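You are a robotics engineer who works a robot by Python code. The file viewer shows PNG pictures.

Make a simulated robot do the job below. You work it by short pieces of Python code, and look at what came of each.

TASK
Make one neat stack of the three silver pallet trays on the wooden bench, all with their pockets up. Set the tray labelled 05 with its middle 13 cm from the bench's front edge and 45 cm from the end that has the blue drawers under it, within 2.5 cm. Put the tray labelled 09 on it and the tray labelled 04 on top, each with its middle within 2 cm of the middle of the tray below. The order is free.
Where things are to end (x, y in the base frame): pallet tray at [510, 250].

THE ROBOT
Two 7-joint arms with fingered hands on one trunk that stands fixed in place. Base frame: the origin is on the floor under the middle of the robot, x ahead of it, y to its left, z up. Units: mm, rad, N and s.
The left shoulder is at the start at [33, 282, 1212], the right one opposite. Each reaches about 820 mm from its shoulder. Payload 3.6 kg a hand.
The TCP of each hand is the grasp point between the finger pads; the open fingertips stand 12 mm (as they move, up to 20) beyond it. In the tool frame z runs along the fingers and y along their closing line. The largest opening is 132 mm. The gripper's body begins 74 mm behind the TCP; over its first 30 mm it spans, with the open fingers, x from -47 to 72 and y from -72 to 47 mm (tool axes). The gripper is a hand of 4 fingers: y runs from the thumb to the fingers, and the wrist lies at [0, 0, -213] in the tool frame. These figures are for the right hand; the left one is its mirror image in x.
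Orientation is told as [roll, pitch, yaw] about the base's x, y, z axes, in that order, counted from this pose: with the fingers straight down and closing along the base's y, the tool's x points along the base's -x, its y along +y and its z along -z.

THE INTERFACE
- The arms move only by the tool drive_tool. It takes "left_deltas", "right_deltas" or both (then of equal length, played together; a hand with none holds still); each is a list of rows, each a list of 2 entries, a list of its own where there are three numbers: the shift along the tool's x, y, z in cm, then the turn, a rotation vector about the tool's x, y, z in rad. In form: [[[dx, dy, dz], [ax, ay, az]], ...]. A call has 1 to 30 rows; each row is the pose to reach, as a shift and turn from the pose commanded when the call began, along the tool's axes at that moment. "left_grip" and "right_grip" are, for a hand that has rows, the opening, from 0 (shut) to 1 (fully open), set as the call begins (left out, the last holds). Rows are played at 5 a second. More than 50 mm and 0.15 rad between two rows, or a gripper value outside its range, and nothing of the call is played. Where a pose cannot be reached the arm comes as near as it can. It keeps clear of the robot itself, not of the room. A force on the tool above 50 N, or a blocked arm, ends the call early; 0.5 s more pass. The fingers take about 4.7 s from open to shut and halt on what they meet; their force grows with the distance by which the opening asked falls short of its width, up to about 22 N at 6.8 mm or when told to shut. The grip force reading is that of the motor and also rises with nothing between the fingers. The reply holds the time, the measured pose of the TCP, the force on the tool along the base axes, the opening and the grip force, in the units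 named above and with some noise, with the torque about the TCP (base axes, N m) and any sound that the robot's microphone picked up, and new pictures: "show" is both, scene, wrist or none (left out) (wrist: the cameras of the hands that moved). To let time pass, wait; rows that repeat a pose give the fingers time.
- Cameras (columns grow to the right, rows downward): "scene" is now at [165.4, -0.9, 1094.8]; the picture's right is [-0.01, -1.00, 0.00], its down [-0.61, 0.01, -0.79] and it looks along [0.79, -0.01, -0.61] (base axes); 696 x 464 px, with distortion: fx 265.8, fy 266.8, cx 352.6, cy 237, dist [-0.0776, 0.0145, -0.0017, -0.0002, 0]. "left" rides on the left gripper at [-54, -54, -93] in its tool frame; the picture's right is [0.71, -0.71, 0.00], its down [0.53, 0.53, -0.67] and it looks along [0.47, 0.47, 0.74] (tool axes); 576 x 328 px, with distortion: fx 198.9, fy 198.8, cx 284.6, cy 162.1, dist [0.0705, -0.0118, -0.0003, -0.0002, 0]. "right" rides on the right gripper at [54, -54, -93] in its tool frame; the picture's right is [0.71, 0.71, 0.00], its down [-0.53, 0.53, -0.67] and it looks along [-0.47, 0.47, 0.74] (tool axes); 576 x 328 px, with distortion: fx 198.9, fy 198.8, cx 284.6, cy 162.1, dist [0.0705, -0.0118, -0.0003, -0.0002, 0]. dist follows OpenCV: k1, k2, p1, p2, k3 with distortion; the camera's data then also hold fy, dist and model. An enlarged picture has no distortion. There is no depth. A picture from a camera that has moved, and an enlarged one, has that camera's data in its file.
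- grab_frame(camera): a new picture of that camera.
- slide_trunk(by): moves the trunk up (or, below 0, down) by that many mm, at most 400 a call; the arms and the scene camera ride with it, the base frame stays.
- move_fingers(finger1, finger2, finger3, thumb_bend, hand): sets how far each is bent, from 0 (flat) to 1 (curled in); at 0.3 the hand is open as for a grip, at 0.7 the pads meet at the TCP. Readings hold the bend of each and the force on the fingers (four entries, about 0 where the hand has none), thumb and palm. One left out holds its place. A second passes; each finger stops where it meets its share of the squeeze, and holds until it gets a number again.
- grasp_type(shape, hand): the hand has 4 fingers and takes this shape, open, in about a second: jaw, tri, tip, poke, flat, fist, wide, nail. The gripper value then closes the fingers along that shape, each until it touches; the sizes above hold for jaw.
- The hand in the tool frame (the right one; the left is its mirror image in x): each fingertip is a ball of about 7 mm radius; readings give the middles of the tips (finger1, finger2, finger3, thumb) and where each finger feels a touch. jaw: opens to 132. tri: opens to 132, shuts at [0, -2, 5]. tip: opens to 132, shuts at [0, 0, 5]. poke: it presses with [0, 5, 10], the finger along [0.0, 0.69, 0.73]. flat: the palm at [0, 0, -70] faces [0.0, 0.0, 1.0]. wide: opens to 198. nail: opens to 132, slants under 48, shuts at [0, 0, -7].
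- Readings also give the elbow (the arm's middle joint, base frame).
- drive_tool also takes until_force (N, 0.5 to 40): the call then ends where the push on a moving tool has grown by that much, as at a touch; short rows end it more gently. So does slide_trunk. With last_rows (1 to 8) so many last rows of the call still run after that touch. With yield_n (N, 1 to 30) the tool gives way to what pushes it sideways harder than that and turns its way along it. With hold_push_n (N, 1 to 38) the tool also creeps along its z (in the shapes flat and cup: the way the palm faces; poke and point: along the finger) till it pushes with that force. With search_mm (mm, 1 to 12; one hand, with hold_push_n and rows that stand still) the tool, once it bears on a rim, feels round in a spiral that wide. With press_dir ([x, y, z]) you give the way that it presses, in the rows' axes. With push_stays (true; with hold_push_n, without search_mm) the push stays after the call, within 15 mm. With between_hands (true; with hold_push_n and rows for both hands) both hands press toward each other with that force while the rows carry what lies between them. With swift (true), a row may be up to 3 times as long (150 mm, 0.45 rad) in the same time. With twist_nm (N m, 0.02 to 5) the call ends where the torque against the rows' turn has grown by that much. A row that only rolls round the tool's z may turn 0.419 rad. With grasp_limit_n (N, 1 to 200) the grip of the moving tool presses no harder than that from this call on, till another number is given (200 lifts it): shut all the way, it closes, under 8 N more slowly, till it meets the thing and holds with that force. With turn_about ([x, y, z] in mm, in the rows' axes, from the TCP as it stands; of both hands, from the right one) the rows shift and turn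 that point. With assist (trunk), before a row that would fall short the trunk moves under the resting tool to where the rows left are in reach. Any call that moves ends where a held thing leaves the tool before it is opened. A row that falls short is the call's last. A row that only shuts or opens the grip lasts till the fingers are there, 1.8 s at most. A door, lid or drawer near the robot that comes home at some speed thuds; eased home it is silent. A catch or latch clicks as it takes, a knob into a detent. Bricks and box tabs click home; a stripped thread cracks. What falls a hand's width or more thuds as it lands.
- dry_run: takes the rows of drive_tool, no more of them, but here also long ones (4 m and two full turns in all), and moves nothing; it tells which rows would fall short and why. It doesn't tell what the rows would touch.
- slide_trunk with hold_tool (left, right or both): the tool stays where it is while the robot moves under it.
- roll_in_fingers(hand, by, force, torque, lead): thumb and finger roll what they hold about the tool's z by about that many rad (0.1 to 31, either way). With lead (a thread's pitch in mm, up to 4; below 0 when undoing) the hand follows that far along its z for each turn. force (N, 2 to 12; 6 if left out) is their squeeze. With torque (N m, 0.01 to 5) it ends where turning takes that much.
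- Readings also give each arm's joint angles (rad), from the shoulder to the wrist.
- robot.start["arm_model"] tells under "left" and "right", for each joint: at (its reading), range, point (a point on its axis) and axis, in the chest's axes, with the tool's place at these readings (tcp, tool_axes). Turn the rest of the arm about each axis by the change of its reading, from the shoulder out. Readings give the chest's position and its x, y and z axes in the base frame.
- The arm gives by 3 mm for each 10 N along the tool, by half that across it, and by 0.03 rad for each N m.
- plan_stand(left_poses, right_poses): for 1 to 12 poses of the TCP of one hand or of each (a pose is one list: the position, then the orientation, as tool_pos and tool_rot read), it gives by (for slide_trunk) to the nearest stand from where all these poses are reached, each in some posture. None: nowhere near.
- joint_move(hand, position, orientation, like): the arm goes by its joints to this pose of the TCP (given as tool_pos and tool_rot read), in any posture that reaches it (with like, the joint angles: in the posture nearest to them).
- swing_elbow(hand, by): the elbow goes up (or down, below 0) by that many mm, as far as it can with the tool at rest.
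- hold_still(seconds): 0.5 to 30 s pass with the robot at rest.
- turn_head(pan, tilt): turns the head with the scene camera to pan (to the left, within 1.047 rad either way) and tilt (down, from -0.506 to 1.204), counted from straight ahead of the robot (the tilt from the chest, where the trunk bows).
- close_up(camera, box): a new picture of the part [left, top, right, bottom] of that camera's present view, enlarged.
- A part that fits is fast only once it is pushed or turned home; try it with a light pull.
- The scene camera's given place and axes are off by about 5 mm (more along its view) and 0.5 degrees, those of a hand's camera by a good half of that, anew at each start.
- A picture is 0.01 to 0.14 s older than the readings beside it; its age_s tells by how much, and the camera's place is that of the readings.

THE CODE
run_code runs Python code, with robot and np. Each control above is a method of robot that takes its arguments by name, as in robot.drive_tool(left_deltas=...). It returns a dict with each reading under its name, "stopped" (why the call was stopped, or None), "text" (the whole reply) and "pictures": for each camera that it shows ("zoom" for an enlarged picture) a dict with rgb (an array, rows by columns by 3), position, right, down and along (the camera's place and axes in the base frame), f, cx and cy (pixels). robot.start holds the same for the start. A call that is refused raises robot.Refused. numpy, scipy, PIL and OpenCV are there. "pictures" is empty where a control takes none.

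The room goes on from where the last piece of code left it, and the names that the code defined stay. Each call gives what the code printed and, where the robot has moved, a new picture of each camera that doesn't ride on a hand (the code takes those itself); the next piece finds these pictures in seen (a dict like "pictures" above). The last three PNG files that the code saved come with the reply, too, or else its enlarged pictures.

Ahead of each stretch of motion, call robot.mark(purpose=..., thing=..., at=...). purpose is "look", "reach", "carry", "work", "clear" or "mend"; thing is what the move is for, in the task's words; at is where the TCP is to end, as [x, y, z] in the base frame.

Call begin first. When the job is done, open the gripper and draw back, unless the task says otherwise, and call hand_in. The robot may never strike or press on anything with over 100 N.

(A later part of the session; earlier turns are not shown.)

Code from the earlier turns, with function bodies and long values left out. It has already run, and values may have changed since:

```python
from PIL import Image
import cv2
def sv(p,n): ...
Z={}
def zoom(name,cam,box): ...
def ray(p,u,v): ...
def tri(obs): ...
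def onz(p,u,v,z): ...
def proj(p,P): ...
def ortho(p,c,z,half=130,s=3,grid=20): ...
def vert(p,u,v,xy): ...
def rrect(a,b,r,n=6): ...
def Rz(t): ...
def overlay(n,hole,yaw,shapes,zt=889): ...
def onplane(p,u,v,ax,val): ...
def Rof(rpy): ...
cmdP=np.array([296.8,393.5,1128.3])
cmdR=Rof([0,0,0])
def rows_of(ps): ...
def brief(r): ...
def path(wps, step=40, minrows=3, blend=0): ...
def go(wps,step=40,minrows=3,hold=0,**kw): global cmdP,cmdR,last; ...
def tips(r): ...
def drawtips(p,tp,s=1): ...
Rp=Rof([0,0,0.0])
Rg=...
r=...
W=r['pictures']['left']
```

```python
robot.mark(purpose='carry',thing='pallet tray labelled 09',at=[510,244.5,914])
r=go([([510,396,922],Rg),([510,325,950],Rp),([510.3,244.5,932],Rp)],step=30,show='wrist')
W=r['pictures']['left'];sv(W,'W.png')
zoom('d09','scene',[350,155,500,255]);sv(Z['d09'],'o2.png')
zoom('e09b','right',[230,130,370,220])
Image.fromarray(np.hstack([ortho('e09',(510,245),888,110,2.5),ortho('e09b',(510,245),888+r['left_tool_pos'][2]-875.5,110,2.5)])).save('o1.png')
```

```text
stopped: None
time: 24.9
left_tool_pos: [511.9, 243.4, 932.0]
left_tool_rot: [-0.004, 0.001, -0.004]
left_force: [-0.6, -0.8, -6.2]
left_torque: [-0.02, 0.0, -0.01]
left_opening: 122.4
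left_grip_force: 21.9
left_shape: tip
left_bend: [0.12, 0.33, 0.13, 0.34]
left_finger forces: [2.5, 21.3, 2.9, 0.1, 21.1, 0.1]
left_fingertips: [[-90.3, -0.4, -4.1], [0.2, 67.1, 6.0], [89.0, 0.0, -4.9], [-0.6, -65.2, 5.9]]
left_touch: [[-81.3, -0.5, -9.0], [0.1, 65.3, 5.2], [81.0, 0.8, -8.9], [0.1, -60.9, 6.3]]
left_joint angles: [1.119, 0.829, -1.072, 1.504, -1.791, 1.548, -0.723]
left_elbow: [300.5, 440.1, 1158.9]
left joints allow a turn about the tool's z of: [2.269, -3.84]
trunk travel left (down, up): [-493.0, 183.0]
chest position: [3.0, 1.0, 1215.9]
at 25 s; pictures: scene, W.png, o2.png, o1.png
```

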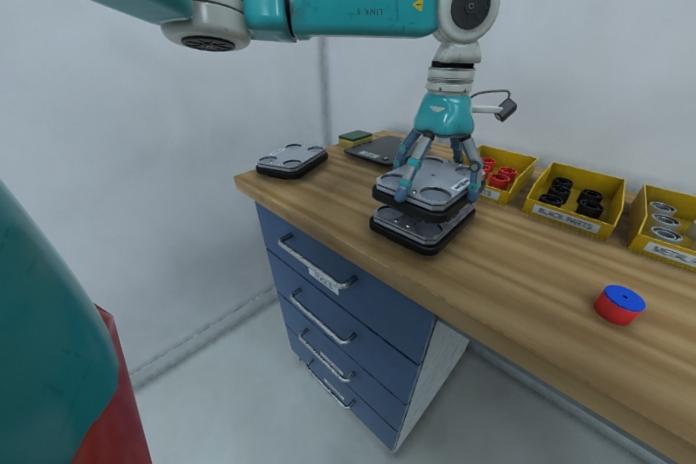

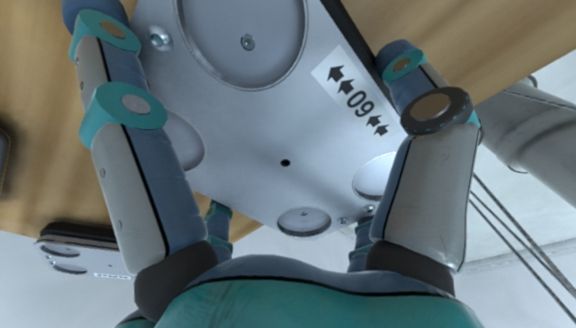

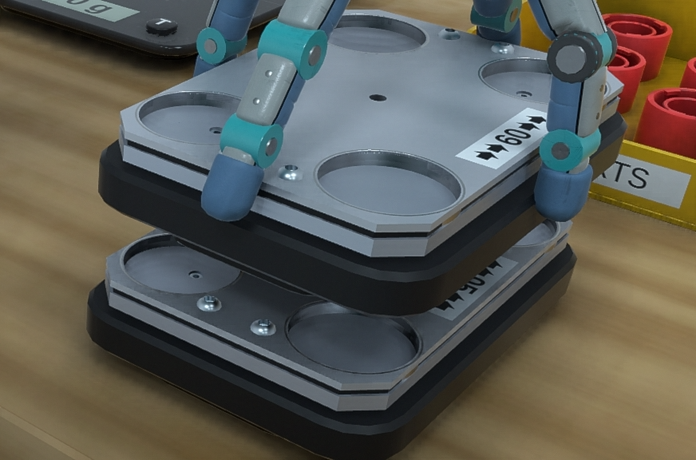

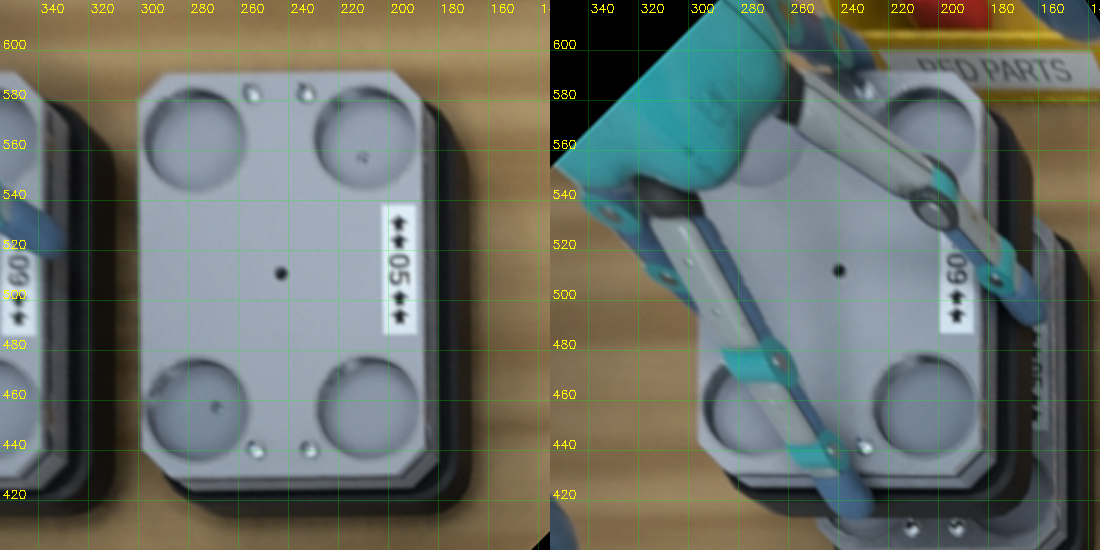

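```python
Rp=Rof([0,0,0.008])
r=go([([509,246.3,921],Rp),([509,246.3,906],Rp)],step=5,until_force=5,show='wrist')
zoom('d09','scene',[350,160,500,260]);sv(Z['d09'],'o2.png')
```

```text
stopped: stopped in row 8 (left hand): the force on the tool changed by as much as was asked; the commanded pose now lies on the row's line, as far along as the tool got
time: 27.0
left_tool_pos: [509.8, 246.6, 911.1]
left_tool_rot: [-0.005, 0.002, 0.005]
left_force: [-0.5, -0.2, -4.8]
left_torque: [-0.06, -0.04, 0.02]
left_opening: 122.2
left_grip_force: 21.7
left_shape: tip
left_bend: [0.12, 0.33, 0.13, 0.34]
left_finger forces: [2.7, 21.4, 2.5, 0.1, 21.5, 0.0]
left_fingertips: [[-90.3, -0.4, -4.1], [0.2, 67.1, 6.0], [89.0, 0.0, -4.9], [-0.6, -65.2, 5.9]]
left_touch: [[-80.9, 0.1, -8.9], [-0.5, 64.6, 5.3], [81.0, -0.4, -8.4], [0.1, -61.0, 5.1]]
left_joint angles: [1.087, 0.822, -1.087, 1.492, -1.812, 1.511, -0.726]
left_elbow: [298.2, 441.5, 1149.7]
left joints allow a turn about the tool's z of: [2.269, -4.014]
trunk travel left (down, up): [-493.0, 183.0]
chest position: [2.7, 1.0, 1215.8]
stopped in row 8 (left hand): the force on the tool changed by as much as was asked; the commanded pose now lies on the row's line, as far along as the tool got
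at 27 s; pictures: scene, o2.png
```

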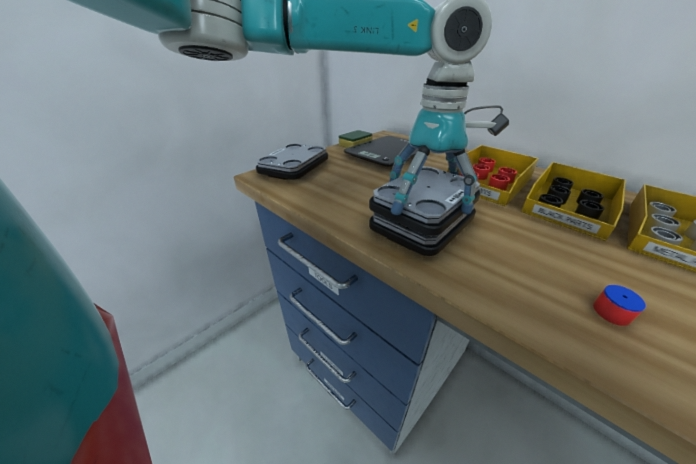

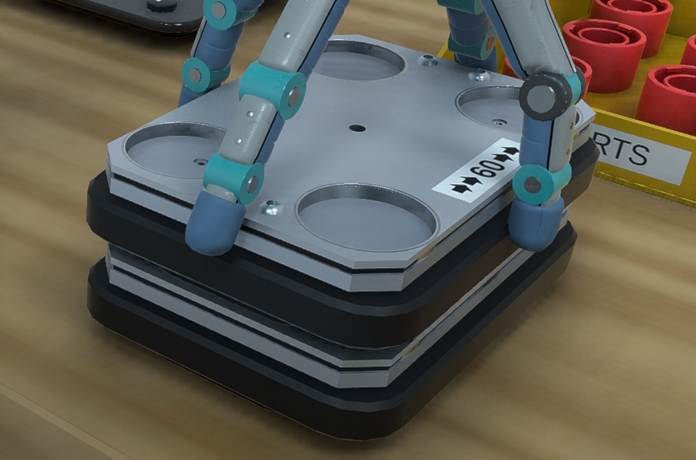

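```python
robot.mark(purpose='clear',thing='pallet tray labelled 09',at=[510,246.6,950])
r=go([(cmdP+[0,0,-1.0],cmdR)],minrows=1,hold=3,left_grip=1.0,show='wrist')
P09=r
for lean in(0,0.02,0.04,0.06):
    R=Rof([0,-lean,0.358])
    print(lean,np.round(R[:,2],3).tolist(),robot.dry_run(left_deltas=rows_of([([510,250,960],cmdR),([521.5,633,1020],R),([521.5,633,975],R),([524,636,975],R),([527,640,975],R)]))['text'].split('\n')[0])
zoom('d04','scene',[225,122,335,195])
```

```text
stopped: None
time: 28.3
left_tool_pos: [509.7, 244.1, 911.6]
left_tool_rot: [-0.004, 0.0, 0.007]
left_force: [0.2, 0.9, 0.6]
left_mean force: [0.81, 1.14, 1.08]
left_torque: [0.02, -0.04, 0.03]
left_opening: 130.1
left_grip_force: 0.0
left_shape: tip
left_bend: [0.11, 0.3, 0.12, 0.31]
left_finger forces: [1.2, 0.7, 0.5, 0.0, 0.1, 0.1]
left_fingertips: [[-90.8, 0.2, -4.6], [-0.4, 71.9, 6.1], [89.8, 0.2, -4.7], [0.1, -68.6, 5.9]]
left_touch: [[-82.7, -0.6, -10.2], [0.9, 65.6, 2.4], [80.1, -0.3, -9.4], -]
left_joint angles: [1.087, 0.82, -1.089, 1.491, -1.815, 1.511, -0.723]
left_elbow: [298.1, 439.9, 1147.3]
left joints allow a turn about the tool's z of: [2.269, -4.014]
trunk travel left (down, up): [-493.0, 183.0]
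chest position: [3.3, 0.5, 1216.0]
0 [0.0, 0.0, -1.0] every row is in reach
0.02 [0.019, 0.007, -1.0] every row is in reach
0.04 [0.037, 0.014, -0.999] every row is in reach
0.06 [0.056, 0.021, -0.998] every row is in reach
at 28 s; pictures: scene, 094_zoom.png
```

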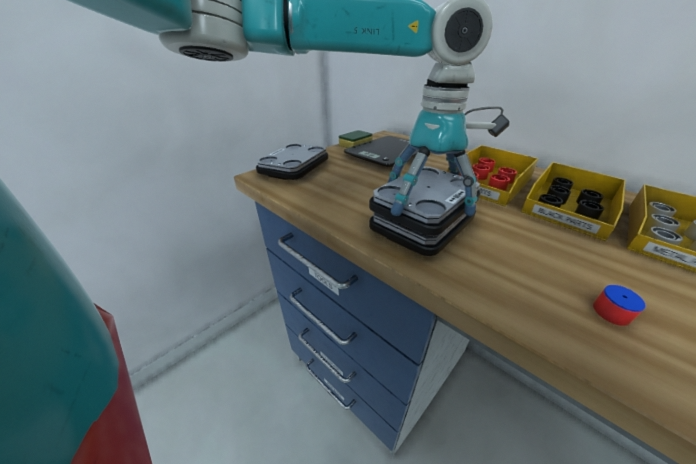

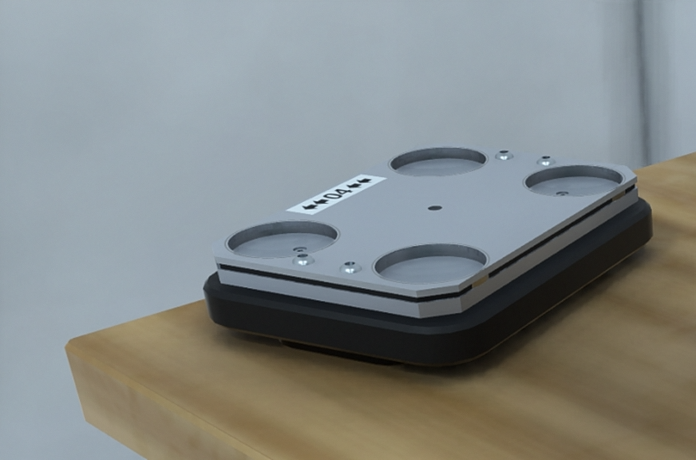

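```python
robot.mark(purpose='reach',thing='pallet tray labelled 04',at=[521.5,632,875])
Rg=Rof([0,-0.02,0.358])
r=go([([cmdP[0],cmdP[1]+1.5,950],cmdR),([512,330,990],Rof([0,-0.005,0.09])),([521.5,632,1014],Rg)],step=45,left_grip=1.0,show='wrist')
zoom('s2','scene',[350,160,500,260]);sv(Z['s2'],'o2.png')
zoom('r2','right',[230,130,370,220])
zoom('d04','scene',[225,122,335,195])
W=r['pictures']['left'];Wh=W;sv(W,'W.png')
Image.fromarray(np.hstack([ortho('e09',(510,245),886,110,2),ortho('r2',(510,245),922,110,2),ortho(W,(522,630),886,110,2)])).save('o1.png')
```

```text
stopped: None
time: 31.6
left_tool_pos: [520.7, 630.2, 1014.7]
left_tool_rot: [-0.004, -0.019, 0.357]
left_force: [-0.7, 0.0, 0.5]
left_torque: [0.03, -0.03, 0.02]
left_opening: 131.2
left_grip_force: 0.0
left_shape: tip
left_bend: [0.11, 0.3, 0.08, 0.31]
left_finger forces: [0.0, 0.1, 0.1, 0.1, 0.0, 0.1]
left_fingertips: [[-89.8, 0.2, -4.4], [0.2, 71.4, 4.3], [93.1, -0.3, -6.9], [0.1, -73.1, 5.3]]
left_joint angles: [1.166, 1.168, -0.97, 0.625, -1.656, 1.585, -1.525]
left_elbow: [250.0, 511.3, 1223.2]
left joints allow a turn about the tool's z of: [1.396, -4.538]
trunk travel left (down, up): [-493.0, 183.0]
chest position: [3.5, 0.4, 1216.0]
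at 32 s; pictures: scene, o2.png, W.png, o1.png
```

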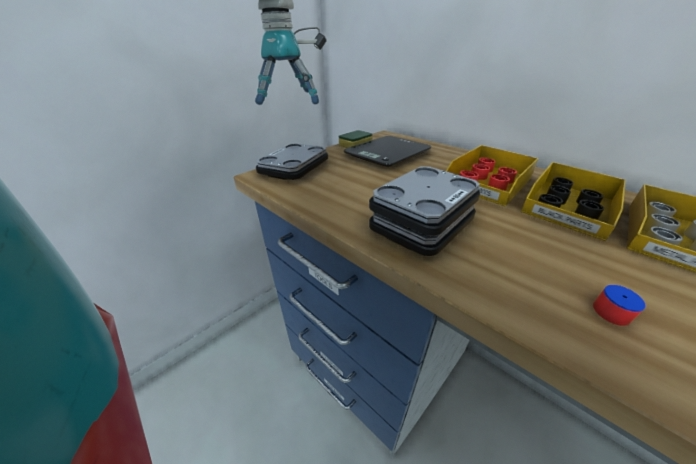

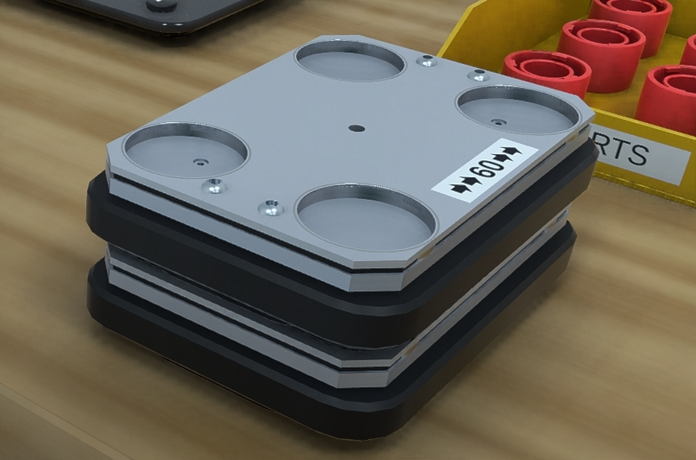

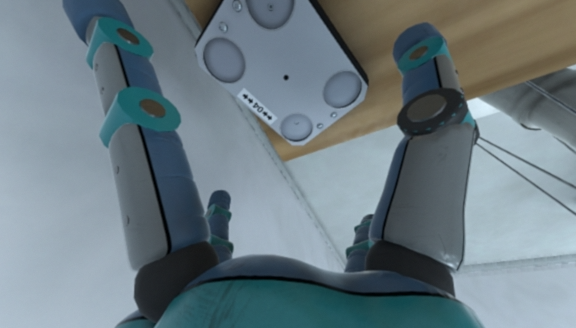

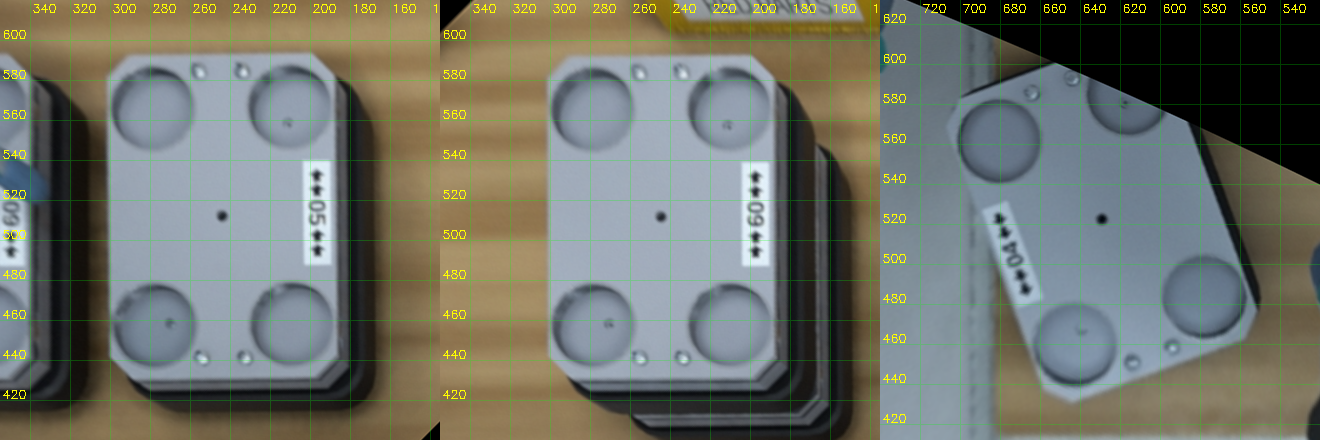

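```python
r=robot.slide_trunk(by=-100);brief(r);last=r
cmdP=cmdP+[0,0,-100]
W=robot.grab_frame(camera='left')['pictures']['left'];sv(W,'W.png')
Image.fromarray(ortho(W,(522,630),886,110,3)).save('o1.png')
print(robot.dry_run(left_deltas=rows_of([([521.5,633,875],Rg)]))['text'])
```

```text
stopped: None
time: 33.4
left_tool_pos: [521.1, 629.5, 915.5]
left_tool_rot: [-0.003, -0.022, 0.36]
left_force: [-0.2, -0.4, -0.2]
left_torque: [0.02, 0.01, 0.02]
left_opening: 131.2
left_grip_force: 0.1
left_shape: tip
left_bend: [0.11, 0.3, 0.08, 0.31]
left_finger forces: [0.1, 0.0, 0.1, 0.0, 0.0, 0.1]
left_fingertips: [[-89.8, 0.2, -4.4], [0.2, 71.4, 4.3], [93.1, -0.3, -6.9], [0.1, -73.1, 5.3]]
left_joint angles: [1.19, 1.227, -1.042, 0.7, -1.581, 1.559, -1.492]
left_elbow: [244.1, 522.6, 1129.8]
trunk travel left (down, up): [-393.0, 283.0]
chest position: [9.0, 0.4, 1115.6]
every row is in reach
left fingertips at the last pose, as now bent (base frame): [[604.0, 663.0, 882.0], [495.0, 699.0, 871.0], [433.0, 599.0, 881.0], [546.0, 563.0, 871.0]]
at 33 s; pictures: scene, W.png, o1.png
```

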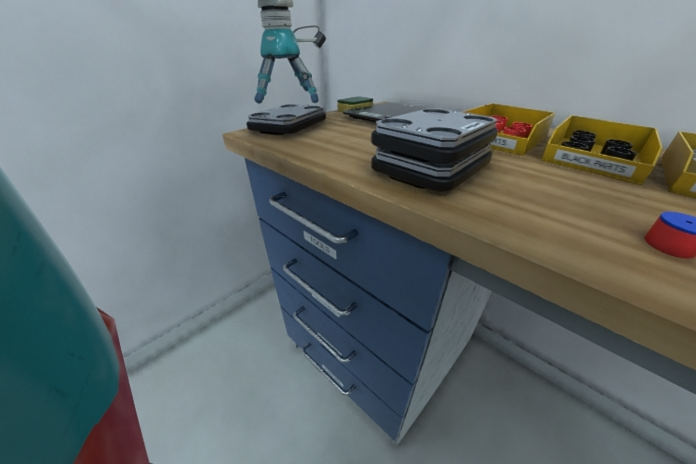

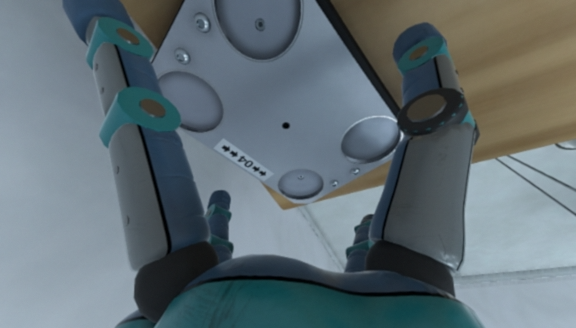

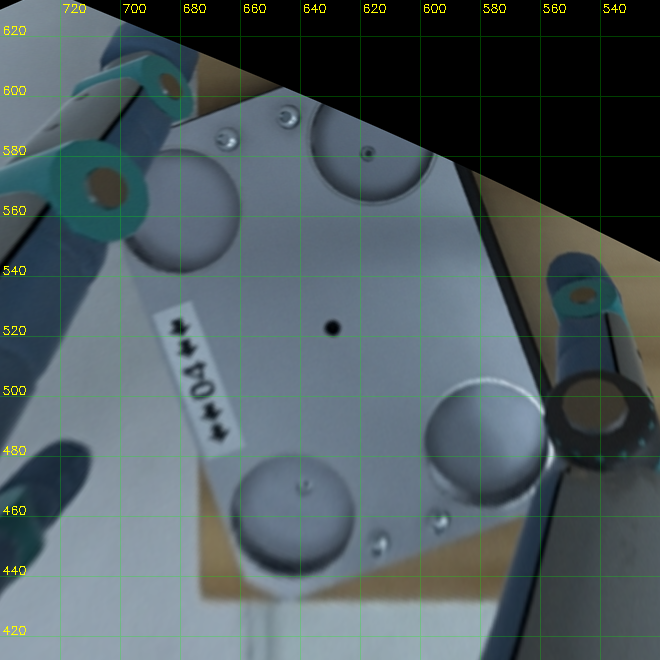

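```python
r=go([([521.3,633.5,895],Rg),([521.3,633.5,874],Rg)],step=12,until_force=4,show='wrist')
if r['left_tool_pos'][2]<878.5:
    r=go([(cmdP+[0,0,np.clip(875-r['left_tool_pos'][2],-2,0)],cmdR)],minrows=1,hold=4,left_grip=0.0,show='wrist')
G04=r
W=r['pictures']['left'];sv(W,'W.png')
zoom('d04','scene',[225,75,345,155]);sv(Z['d04'],'o2.png')
```

```text
stopped: None
time: 35.6
left_tool_pos: [519.5, 631.2, 875.6]
left_tool_rot: [-0.001, -0.021, 0.359]
left_force: [-0.4, -1.4, 0.3]
left_torque: [0.02, -0.04, 0.0]
left_opening: 131.2
left_grip_force: 0.0
left_shape: tip
left_bend: [0.1, 0.3, 0.06, 0.31]
left_finger forces: [0.0, 0.0, 0.0, 0.1, 0.1, 0.1]
left_fingertips: [[-92.6, -0.1, -5.3], [0.2, 71.4, 4.3], [95.2, 0.8, -9.2], [0.1, -73.1, 5.3]]
left_joint angles: [1.129, 1.187, -1.045, 0.668, -1.574, 1.485, -1.508]
left_elbow: [247.5, 518.4, 1108.2]
left joints allow a turn about the tool's z of: [1.396, -4.363]
trunk travel left (down, up): [-393.0, 283.0]
chest position: [9.3, 0.6, 1115.5]
stopped: None
time: 37.2
left_tool_pos: [520.2, 632.4, 876.1]
left_tool_rot: [-0.003, -0.021, 0.359]
left_force: [-0.1, -0.2, 1.4]
left_mean force: [-0.74, -0.6, 1.25]
left_torque: [0.01, -0.01, -0.01]
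left_opening: 120.6
left_grip_force: 21.7
left_shape: tip
left_bend: [0.14, 0.34, 0.11, 0.34]
left_finger forces: [2.8, 21.4, 3.1, 0.0, 22.0, 0.1]
left_fingertips: [[-88.7, 0.1, -3.1], [0.4, 67.1, 6.3], [91.6, 0.2, -5.6], [-0.5, -65.9, 5.8]]
left_touch: [[-79.6, -0.5, -7.8], [0.0, 63.0, 4.8], [82.3, -0.2, -11.4], [-0.4, -62.9, 5.3]]
left_joint angles: [1.129, 1.187, -1.044, 0.661, -1.573, 1.485, -1.513]
left_elbow: [251.8, 521.5, 1108.5]
left joints allow a turn about the tool's z of: [1.396, -4.363]
trunk travel left (down, up): [-393.0, 283.0]
chest position: [9.1, 0.4, 1115.5]
at 37 s; pictures: scene, W.png, o2.png
```

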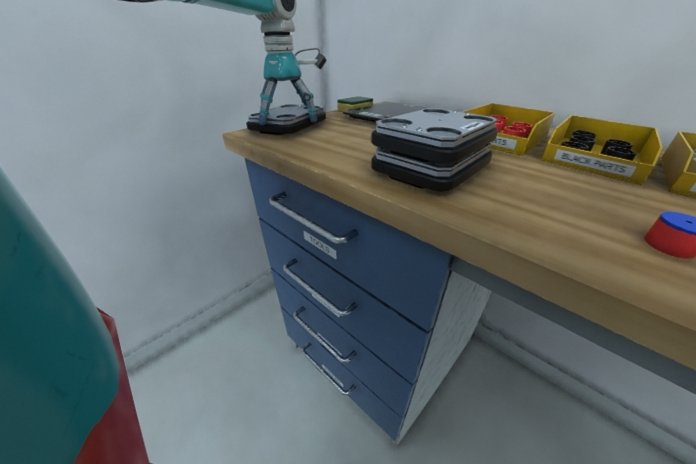

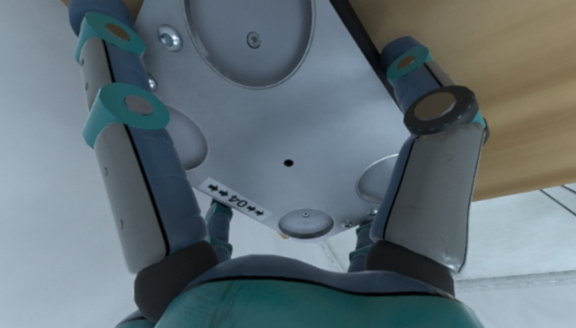

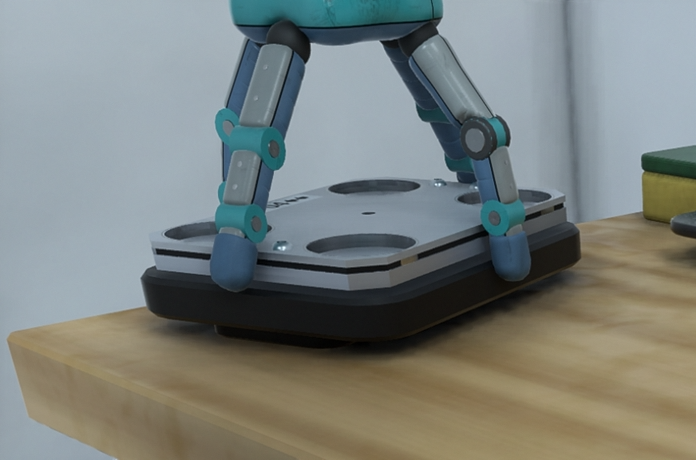

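```python
Rp=Rof([0,-0.02,0.007])
wp=[([520,626,915],Rg),([514,440,982],Rof([0,-0.02,0.17])),([511,290,984],Rof([0,-0.02,0.03])),([511,247.5,968],Rp)]
d=robot.dry_run(left_deltas=rows_of(path(wp,36)))['text'];print(d)
if d.startswith('every'):
    robot.mark(purpose='carry',thing='pallet tray labelled 04',at=[511,246.5,948])
    r=go(wp,step=36,show='wrist')
    W=r['pictures']['left'];sv(W,'W.png')
    zoom('d04','scene',[350,70,530,200]);sv(Z['d04'],'o2.png')
    Rr=robot.grab_frame(camera='right')['pictures']['right'];sv(Rr,'R.png')
```

```text
every row is in reach
left fingertips at the last pose, as now bent (base frame): [[599.0, 246.0, 973.0], [510.0, 313.0, 962.0], [419.0, 245.0, 971.0], [511.0, 180.0, 962.0]]
stopped: None
time: 41.5
left_tool_pos: [511.0, 246.4, 968.4]
left_tool_rot: [0.001, -0.02, 0.009]
left_force: [-0.1, -0.1, -6.8]
left_torque: [0.0, 0.01, -0.02]
left_opening: 120.5
left_grip_force: 21.8
left_shape: tip
left_bend: [0.14, 0.34, 0.12, 0.34]
left_finger forces: [2.8, 21.8, 2.5, 0.1, 21.8, 0.0]
left_fingertips: [[-87.3, 0.4, -2.9], [-0.1, 65.7, 6.4], [91.6, 0.2, -5.6], [-0.5, -65.9, 5.8]]
left_touch: [[-79.2, -0.4, -7.0], [0.0, 63.7, 4.2], [82.3, 0.5, -10.0], [0.1, -63.2, 4.4]]
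left_joint angles: [1.382, 0.963, -1.033, 1.599, -1.574, 1.719, -0.649]
left_elbow: [309.6, 454.4, 1137.3]
left joints allow a turn about the tool's z of: [2.269, -3.665]
trunk travel left (down, up): [-393.0, 283.0]
chest position: [10.7, 0.9, 1114.8]
at 41 s; pictures: scene, W.png, o2.png, R.png
```

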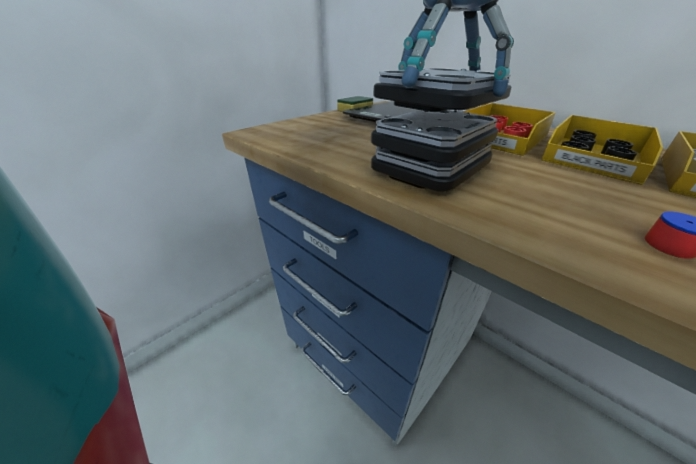

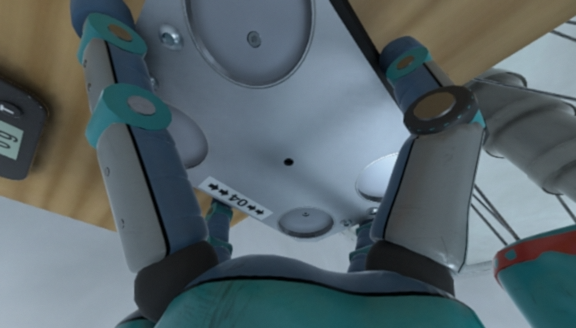

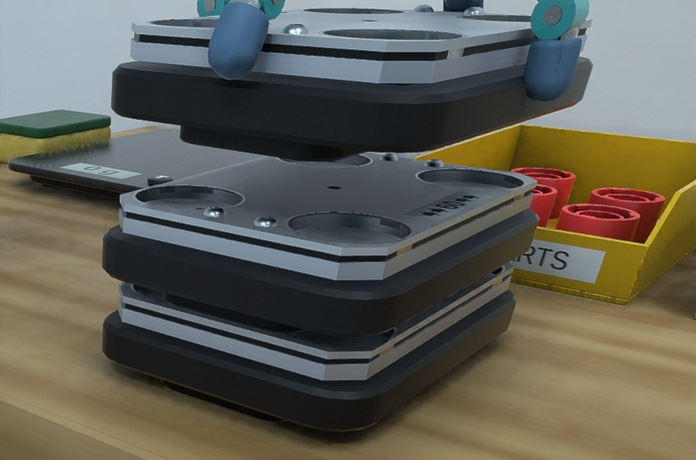

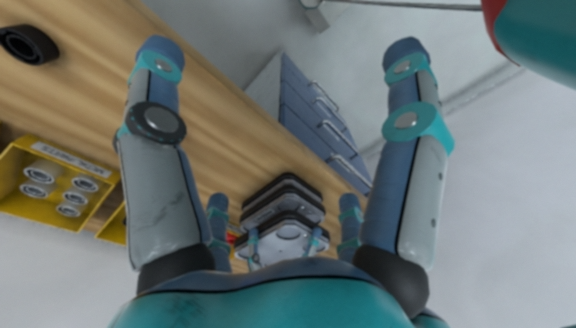

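```python
r=go([([511,247.5,956],Rp),([511,247.5,941],Rp)],step=5,until_force=5,show='wrist')
zoom('d04','scene',[350,75,530,200]);sv(Z['d04'],'o2.png')
zoom('r3','right',[205,165,365,265]);Image.fromarray(cv2.resize(Z['r3']['rgb'],None,fx=2,fy=2,interpolation=cv2.INTER_CUBIC)).save('o3.png')
```

```text
stopped: stopped in row 9 (left hand): the force on the tool changed by as much as was asked; the commanded pose now lies on the row's line, as far along as the tool got
time: 43.8
left_tool_pos: [510.5, 246.1, 946.7]
left_tool_rot: [-0.001, -0.02, 0.009]
left_force: [0.6, -0.3, -2.8]
left_torque: [-0.11, 0.01, -0.03]
left_opening: 120.3
left_grip_force: 22.1
left_shape: tip
left_bend: [0.14, 0.34, 0.12, 0.34]
left_finger forces: [3.1, 21.8, 2.6, 0.0, 22.1, 0.0]
left_fingertips: [[-89.4, 1.0, -2.4], [-0.1, 65.7, 6.4], [91.6, 0.2, -5.6], [-0.5, -65.9, 5.8]]
left_touch: [[-79.4, -0.5, -7.1], [0.3, 62.9, 5.0], [82.7, 0.3, -11.0], [0.1, -62.4, 4.9]]
left_joint angles: [1.342, 0.96, -1.049, 1.611, -1.604, 1.677, -0.649]
left_elbow: [309.2, 455.7, 1126.7]
left joints allow a turn about the tool's z of: [2.269, -3.665]
trunk travel left (down, up): [-393.0, 283.0]
chest position: [10.5, 0.7, 1114.8]
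stopped in row 9 (left hand): the force on the tool changed by as much as was asked; the commanded pose now lies on the row's line, as far along as the tool got
at 44 s; pictures: scene, o2.png, o3.png
```

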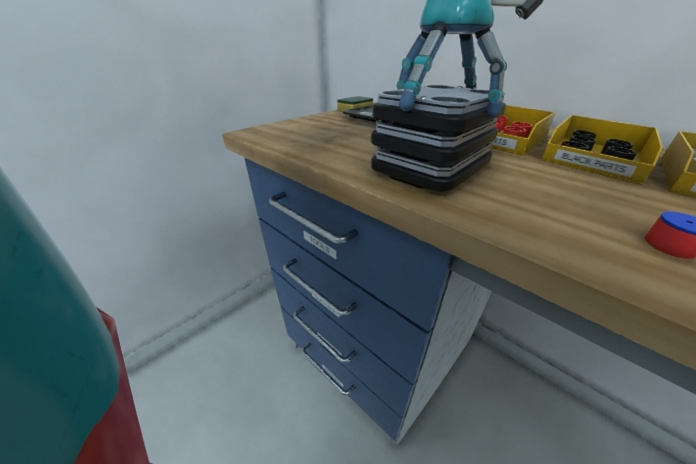

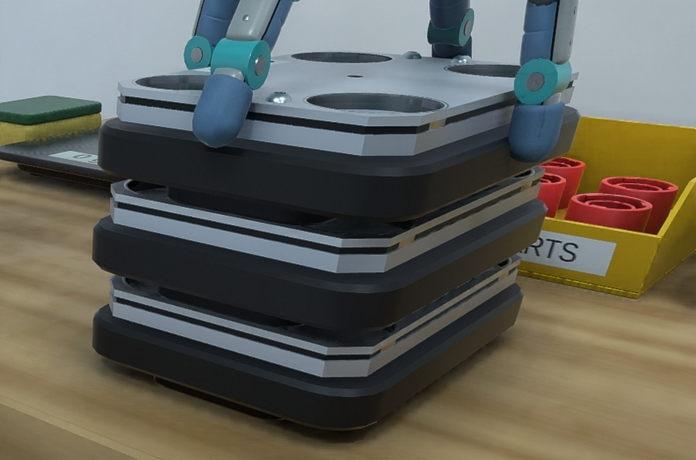

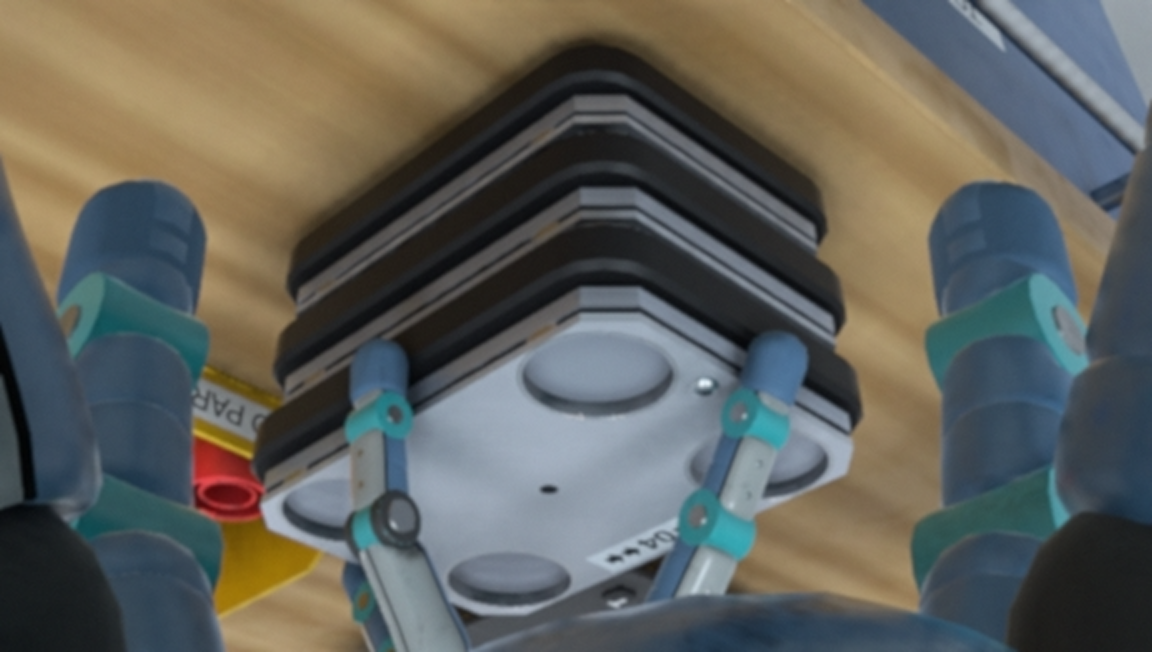

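```python
robot.mark(purpose='clear',thing='pallet tray labelled 04',at=[440,300,1075])
r=go([(cmdP,cmdR)],minrows=1,hold=3,left_grip=1.0)
if r['left_opening']>128:
    r=go([(cmdP+[0,0,45],cmdR),([440,300,1075],Rof([0,0,0]))],step=32,show='wrist')
W=robot.grab_frame(camera='left')['pictures']['left'];sv(W,'W.png')
zoom('fin','scene',[350,75,530,200]);sv(Z['fin'],'o2.png')
zoom('r4','right',[205,165,365,265]);Image.fromarray(cv2.resize(Z['r4']['rgb'],None,fx=2,fy=2,interpolation=cv2.INTER_CUBIC)).save('o3.png')
```

```text
stopped: None
time: 45.9
left_tool_pos: [511.4, 246.0, 947.7]
left_tool_rot: [0.002, -0.027, 0.01]
left_force: [1.9, 0.6, 1.7]
left_mean force: [0.72, -0.18, 0.74]
left_torque: [0.03, -0.09, 0.01]
left_opening: 130.1
left_grip_force: 0.1
left_shape: tip
left_bend: [0.12, 0.31, 0.12, 0.31]
left_finger forces: [3.1, 0.0, 0.9, 0.0, 0.1, 0.0]
left_fingertips: [[-88.5, 0.3, -4.2], [0.5, 70.3, 6.4], [91.6, 0.2, -5.6], [0.3, -72.7, 5.1]]
left_touch: [[-80.1, -0.4, -6.7], -, [81.7, 0.4, -9.8], -]
left_joint angles: [1.344, 0.958, -1.049, 1.609, -1.607, 1.679, -0.649]
left_elbow: [305.8, 454.1, 1127.0]
left joints allow a turn about the tool's z of: [2.269, -3.665]
trunk travel left (down, up): [-393.0, 283.0]
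chest position: [10.3, 0.6, 1114.8]
stopped: None
time: 48.0
left_tool_pos: [439.6, 300.2, 1074.7]
left_tool_rot: [0.002, 0.0, -0.003]
left_force: [0.8, -0.1, -0.1]
left_torque: [-0.02, -0.04, 0.02]
left_opening: 131.6
left_grip_force: 0.0
left_shape: tip
left_bend: [0.05, 0.3, 0.06, 0.3]
left_finger forces: [0.0, 0.1, 0.0, 0.0, 0.0, 0.0]
left_fingertips: [[-96.2, 0.2, -10.5], [-0.2, 73.5, 4.6], [96.6, -0.7, -8.7], [0.0, -73.5, 4.6]]
left_joint angles: [1.566, 1.269, -1.044, 1.799, -1.279, 1.82, -0.642]
left_elbow: [248.5, 505.1, 1211.8]
left joints allow a turn about the tool's z of: [2.269, -3.665]
trunk travel left (down, up): [-393.0, 283.0]
chest position: [9.1, 0.2, 1115.6]
at 48 s; pictures: scene, W.png, o2.png, o3.png
```

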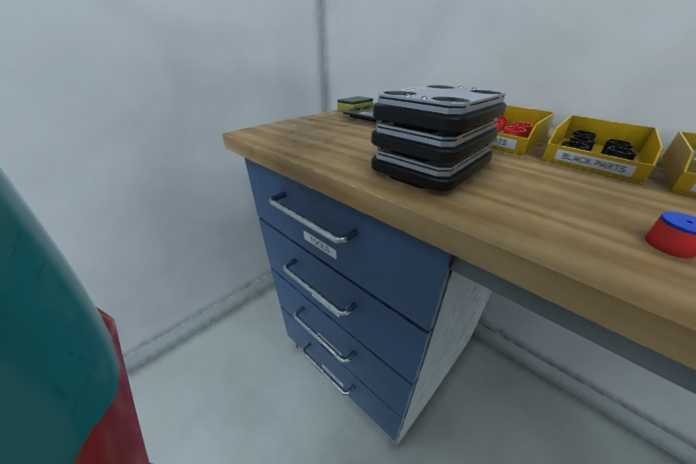

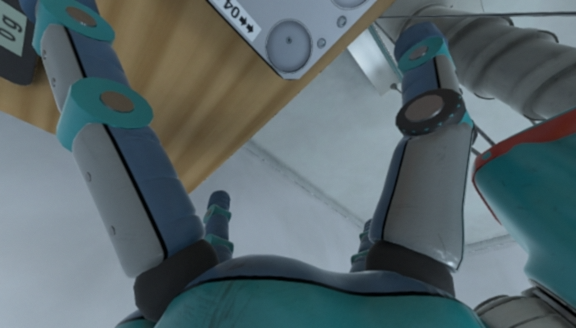

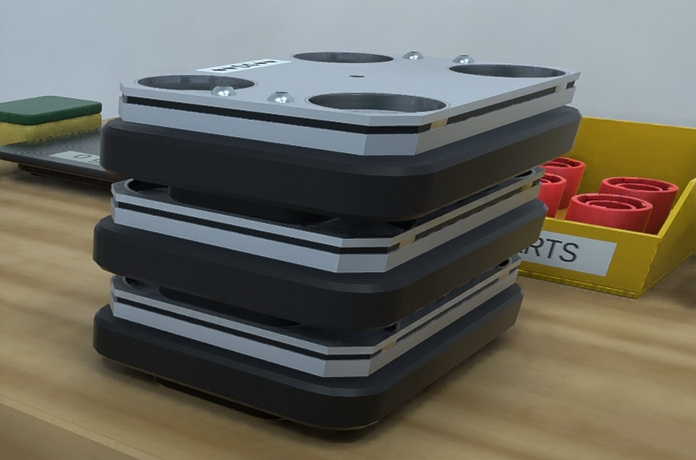

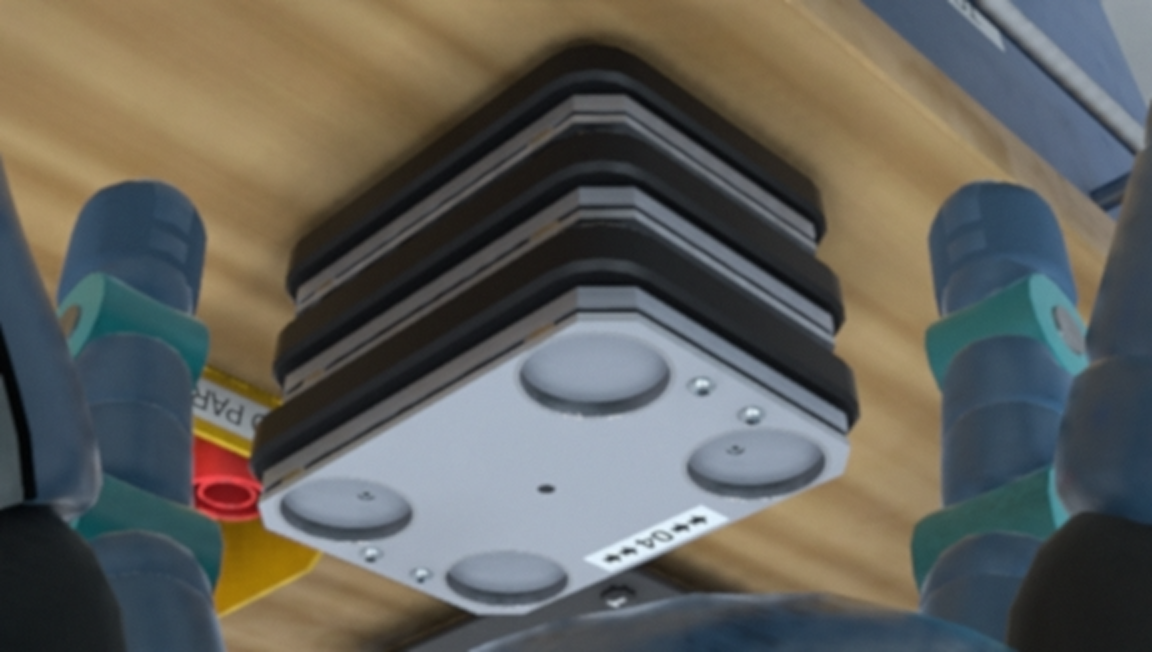

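```python
print('bench corner',onz(Wh,284,161,850),'front edge',onz(W,300,100,850),onz(W,220,163,850))
print('04',onz('r4',273,244.5,958))
print('04 screws',onz(W,321,43,959),onz(W,340,22,959))
```

```text
bench corner [387.1 693.6 850. ] front edge [373.4 331.7 850. ] [389.  548.2 850. ]
04 [508.8 242.9 958. ]
04 screws [441.2 253.3 959. ] [441.8 233.  959. ]
at 48 s; pictures: none, as the robot has not moved
```

Request:
hand_in()

```text
Handed in.
```

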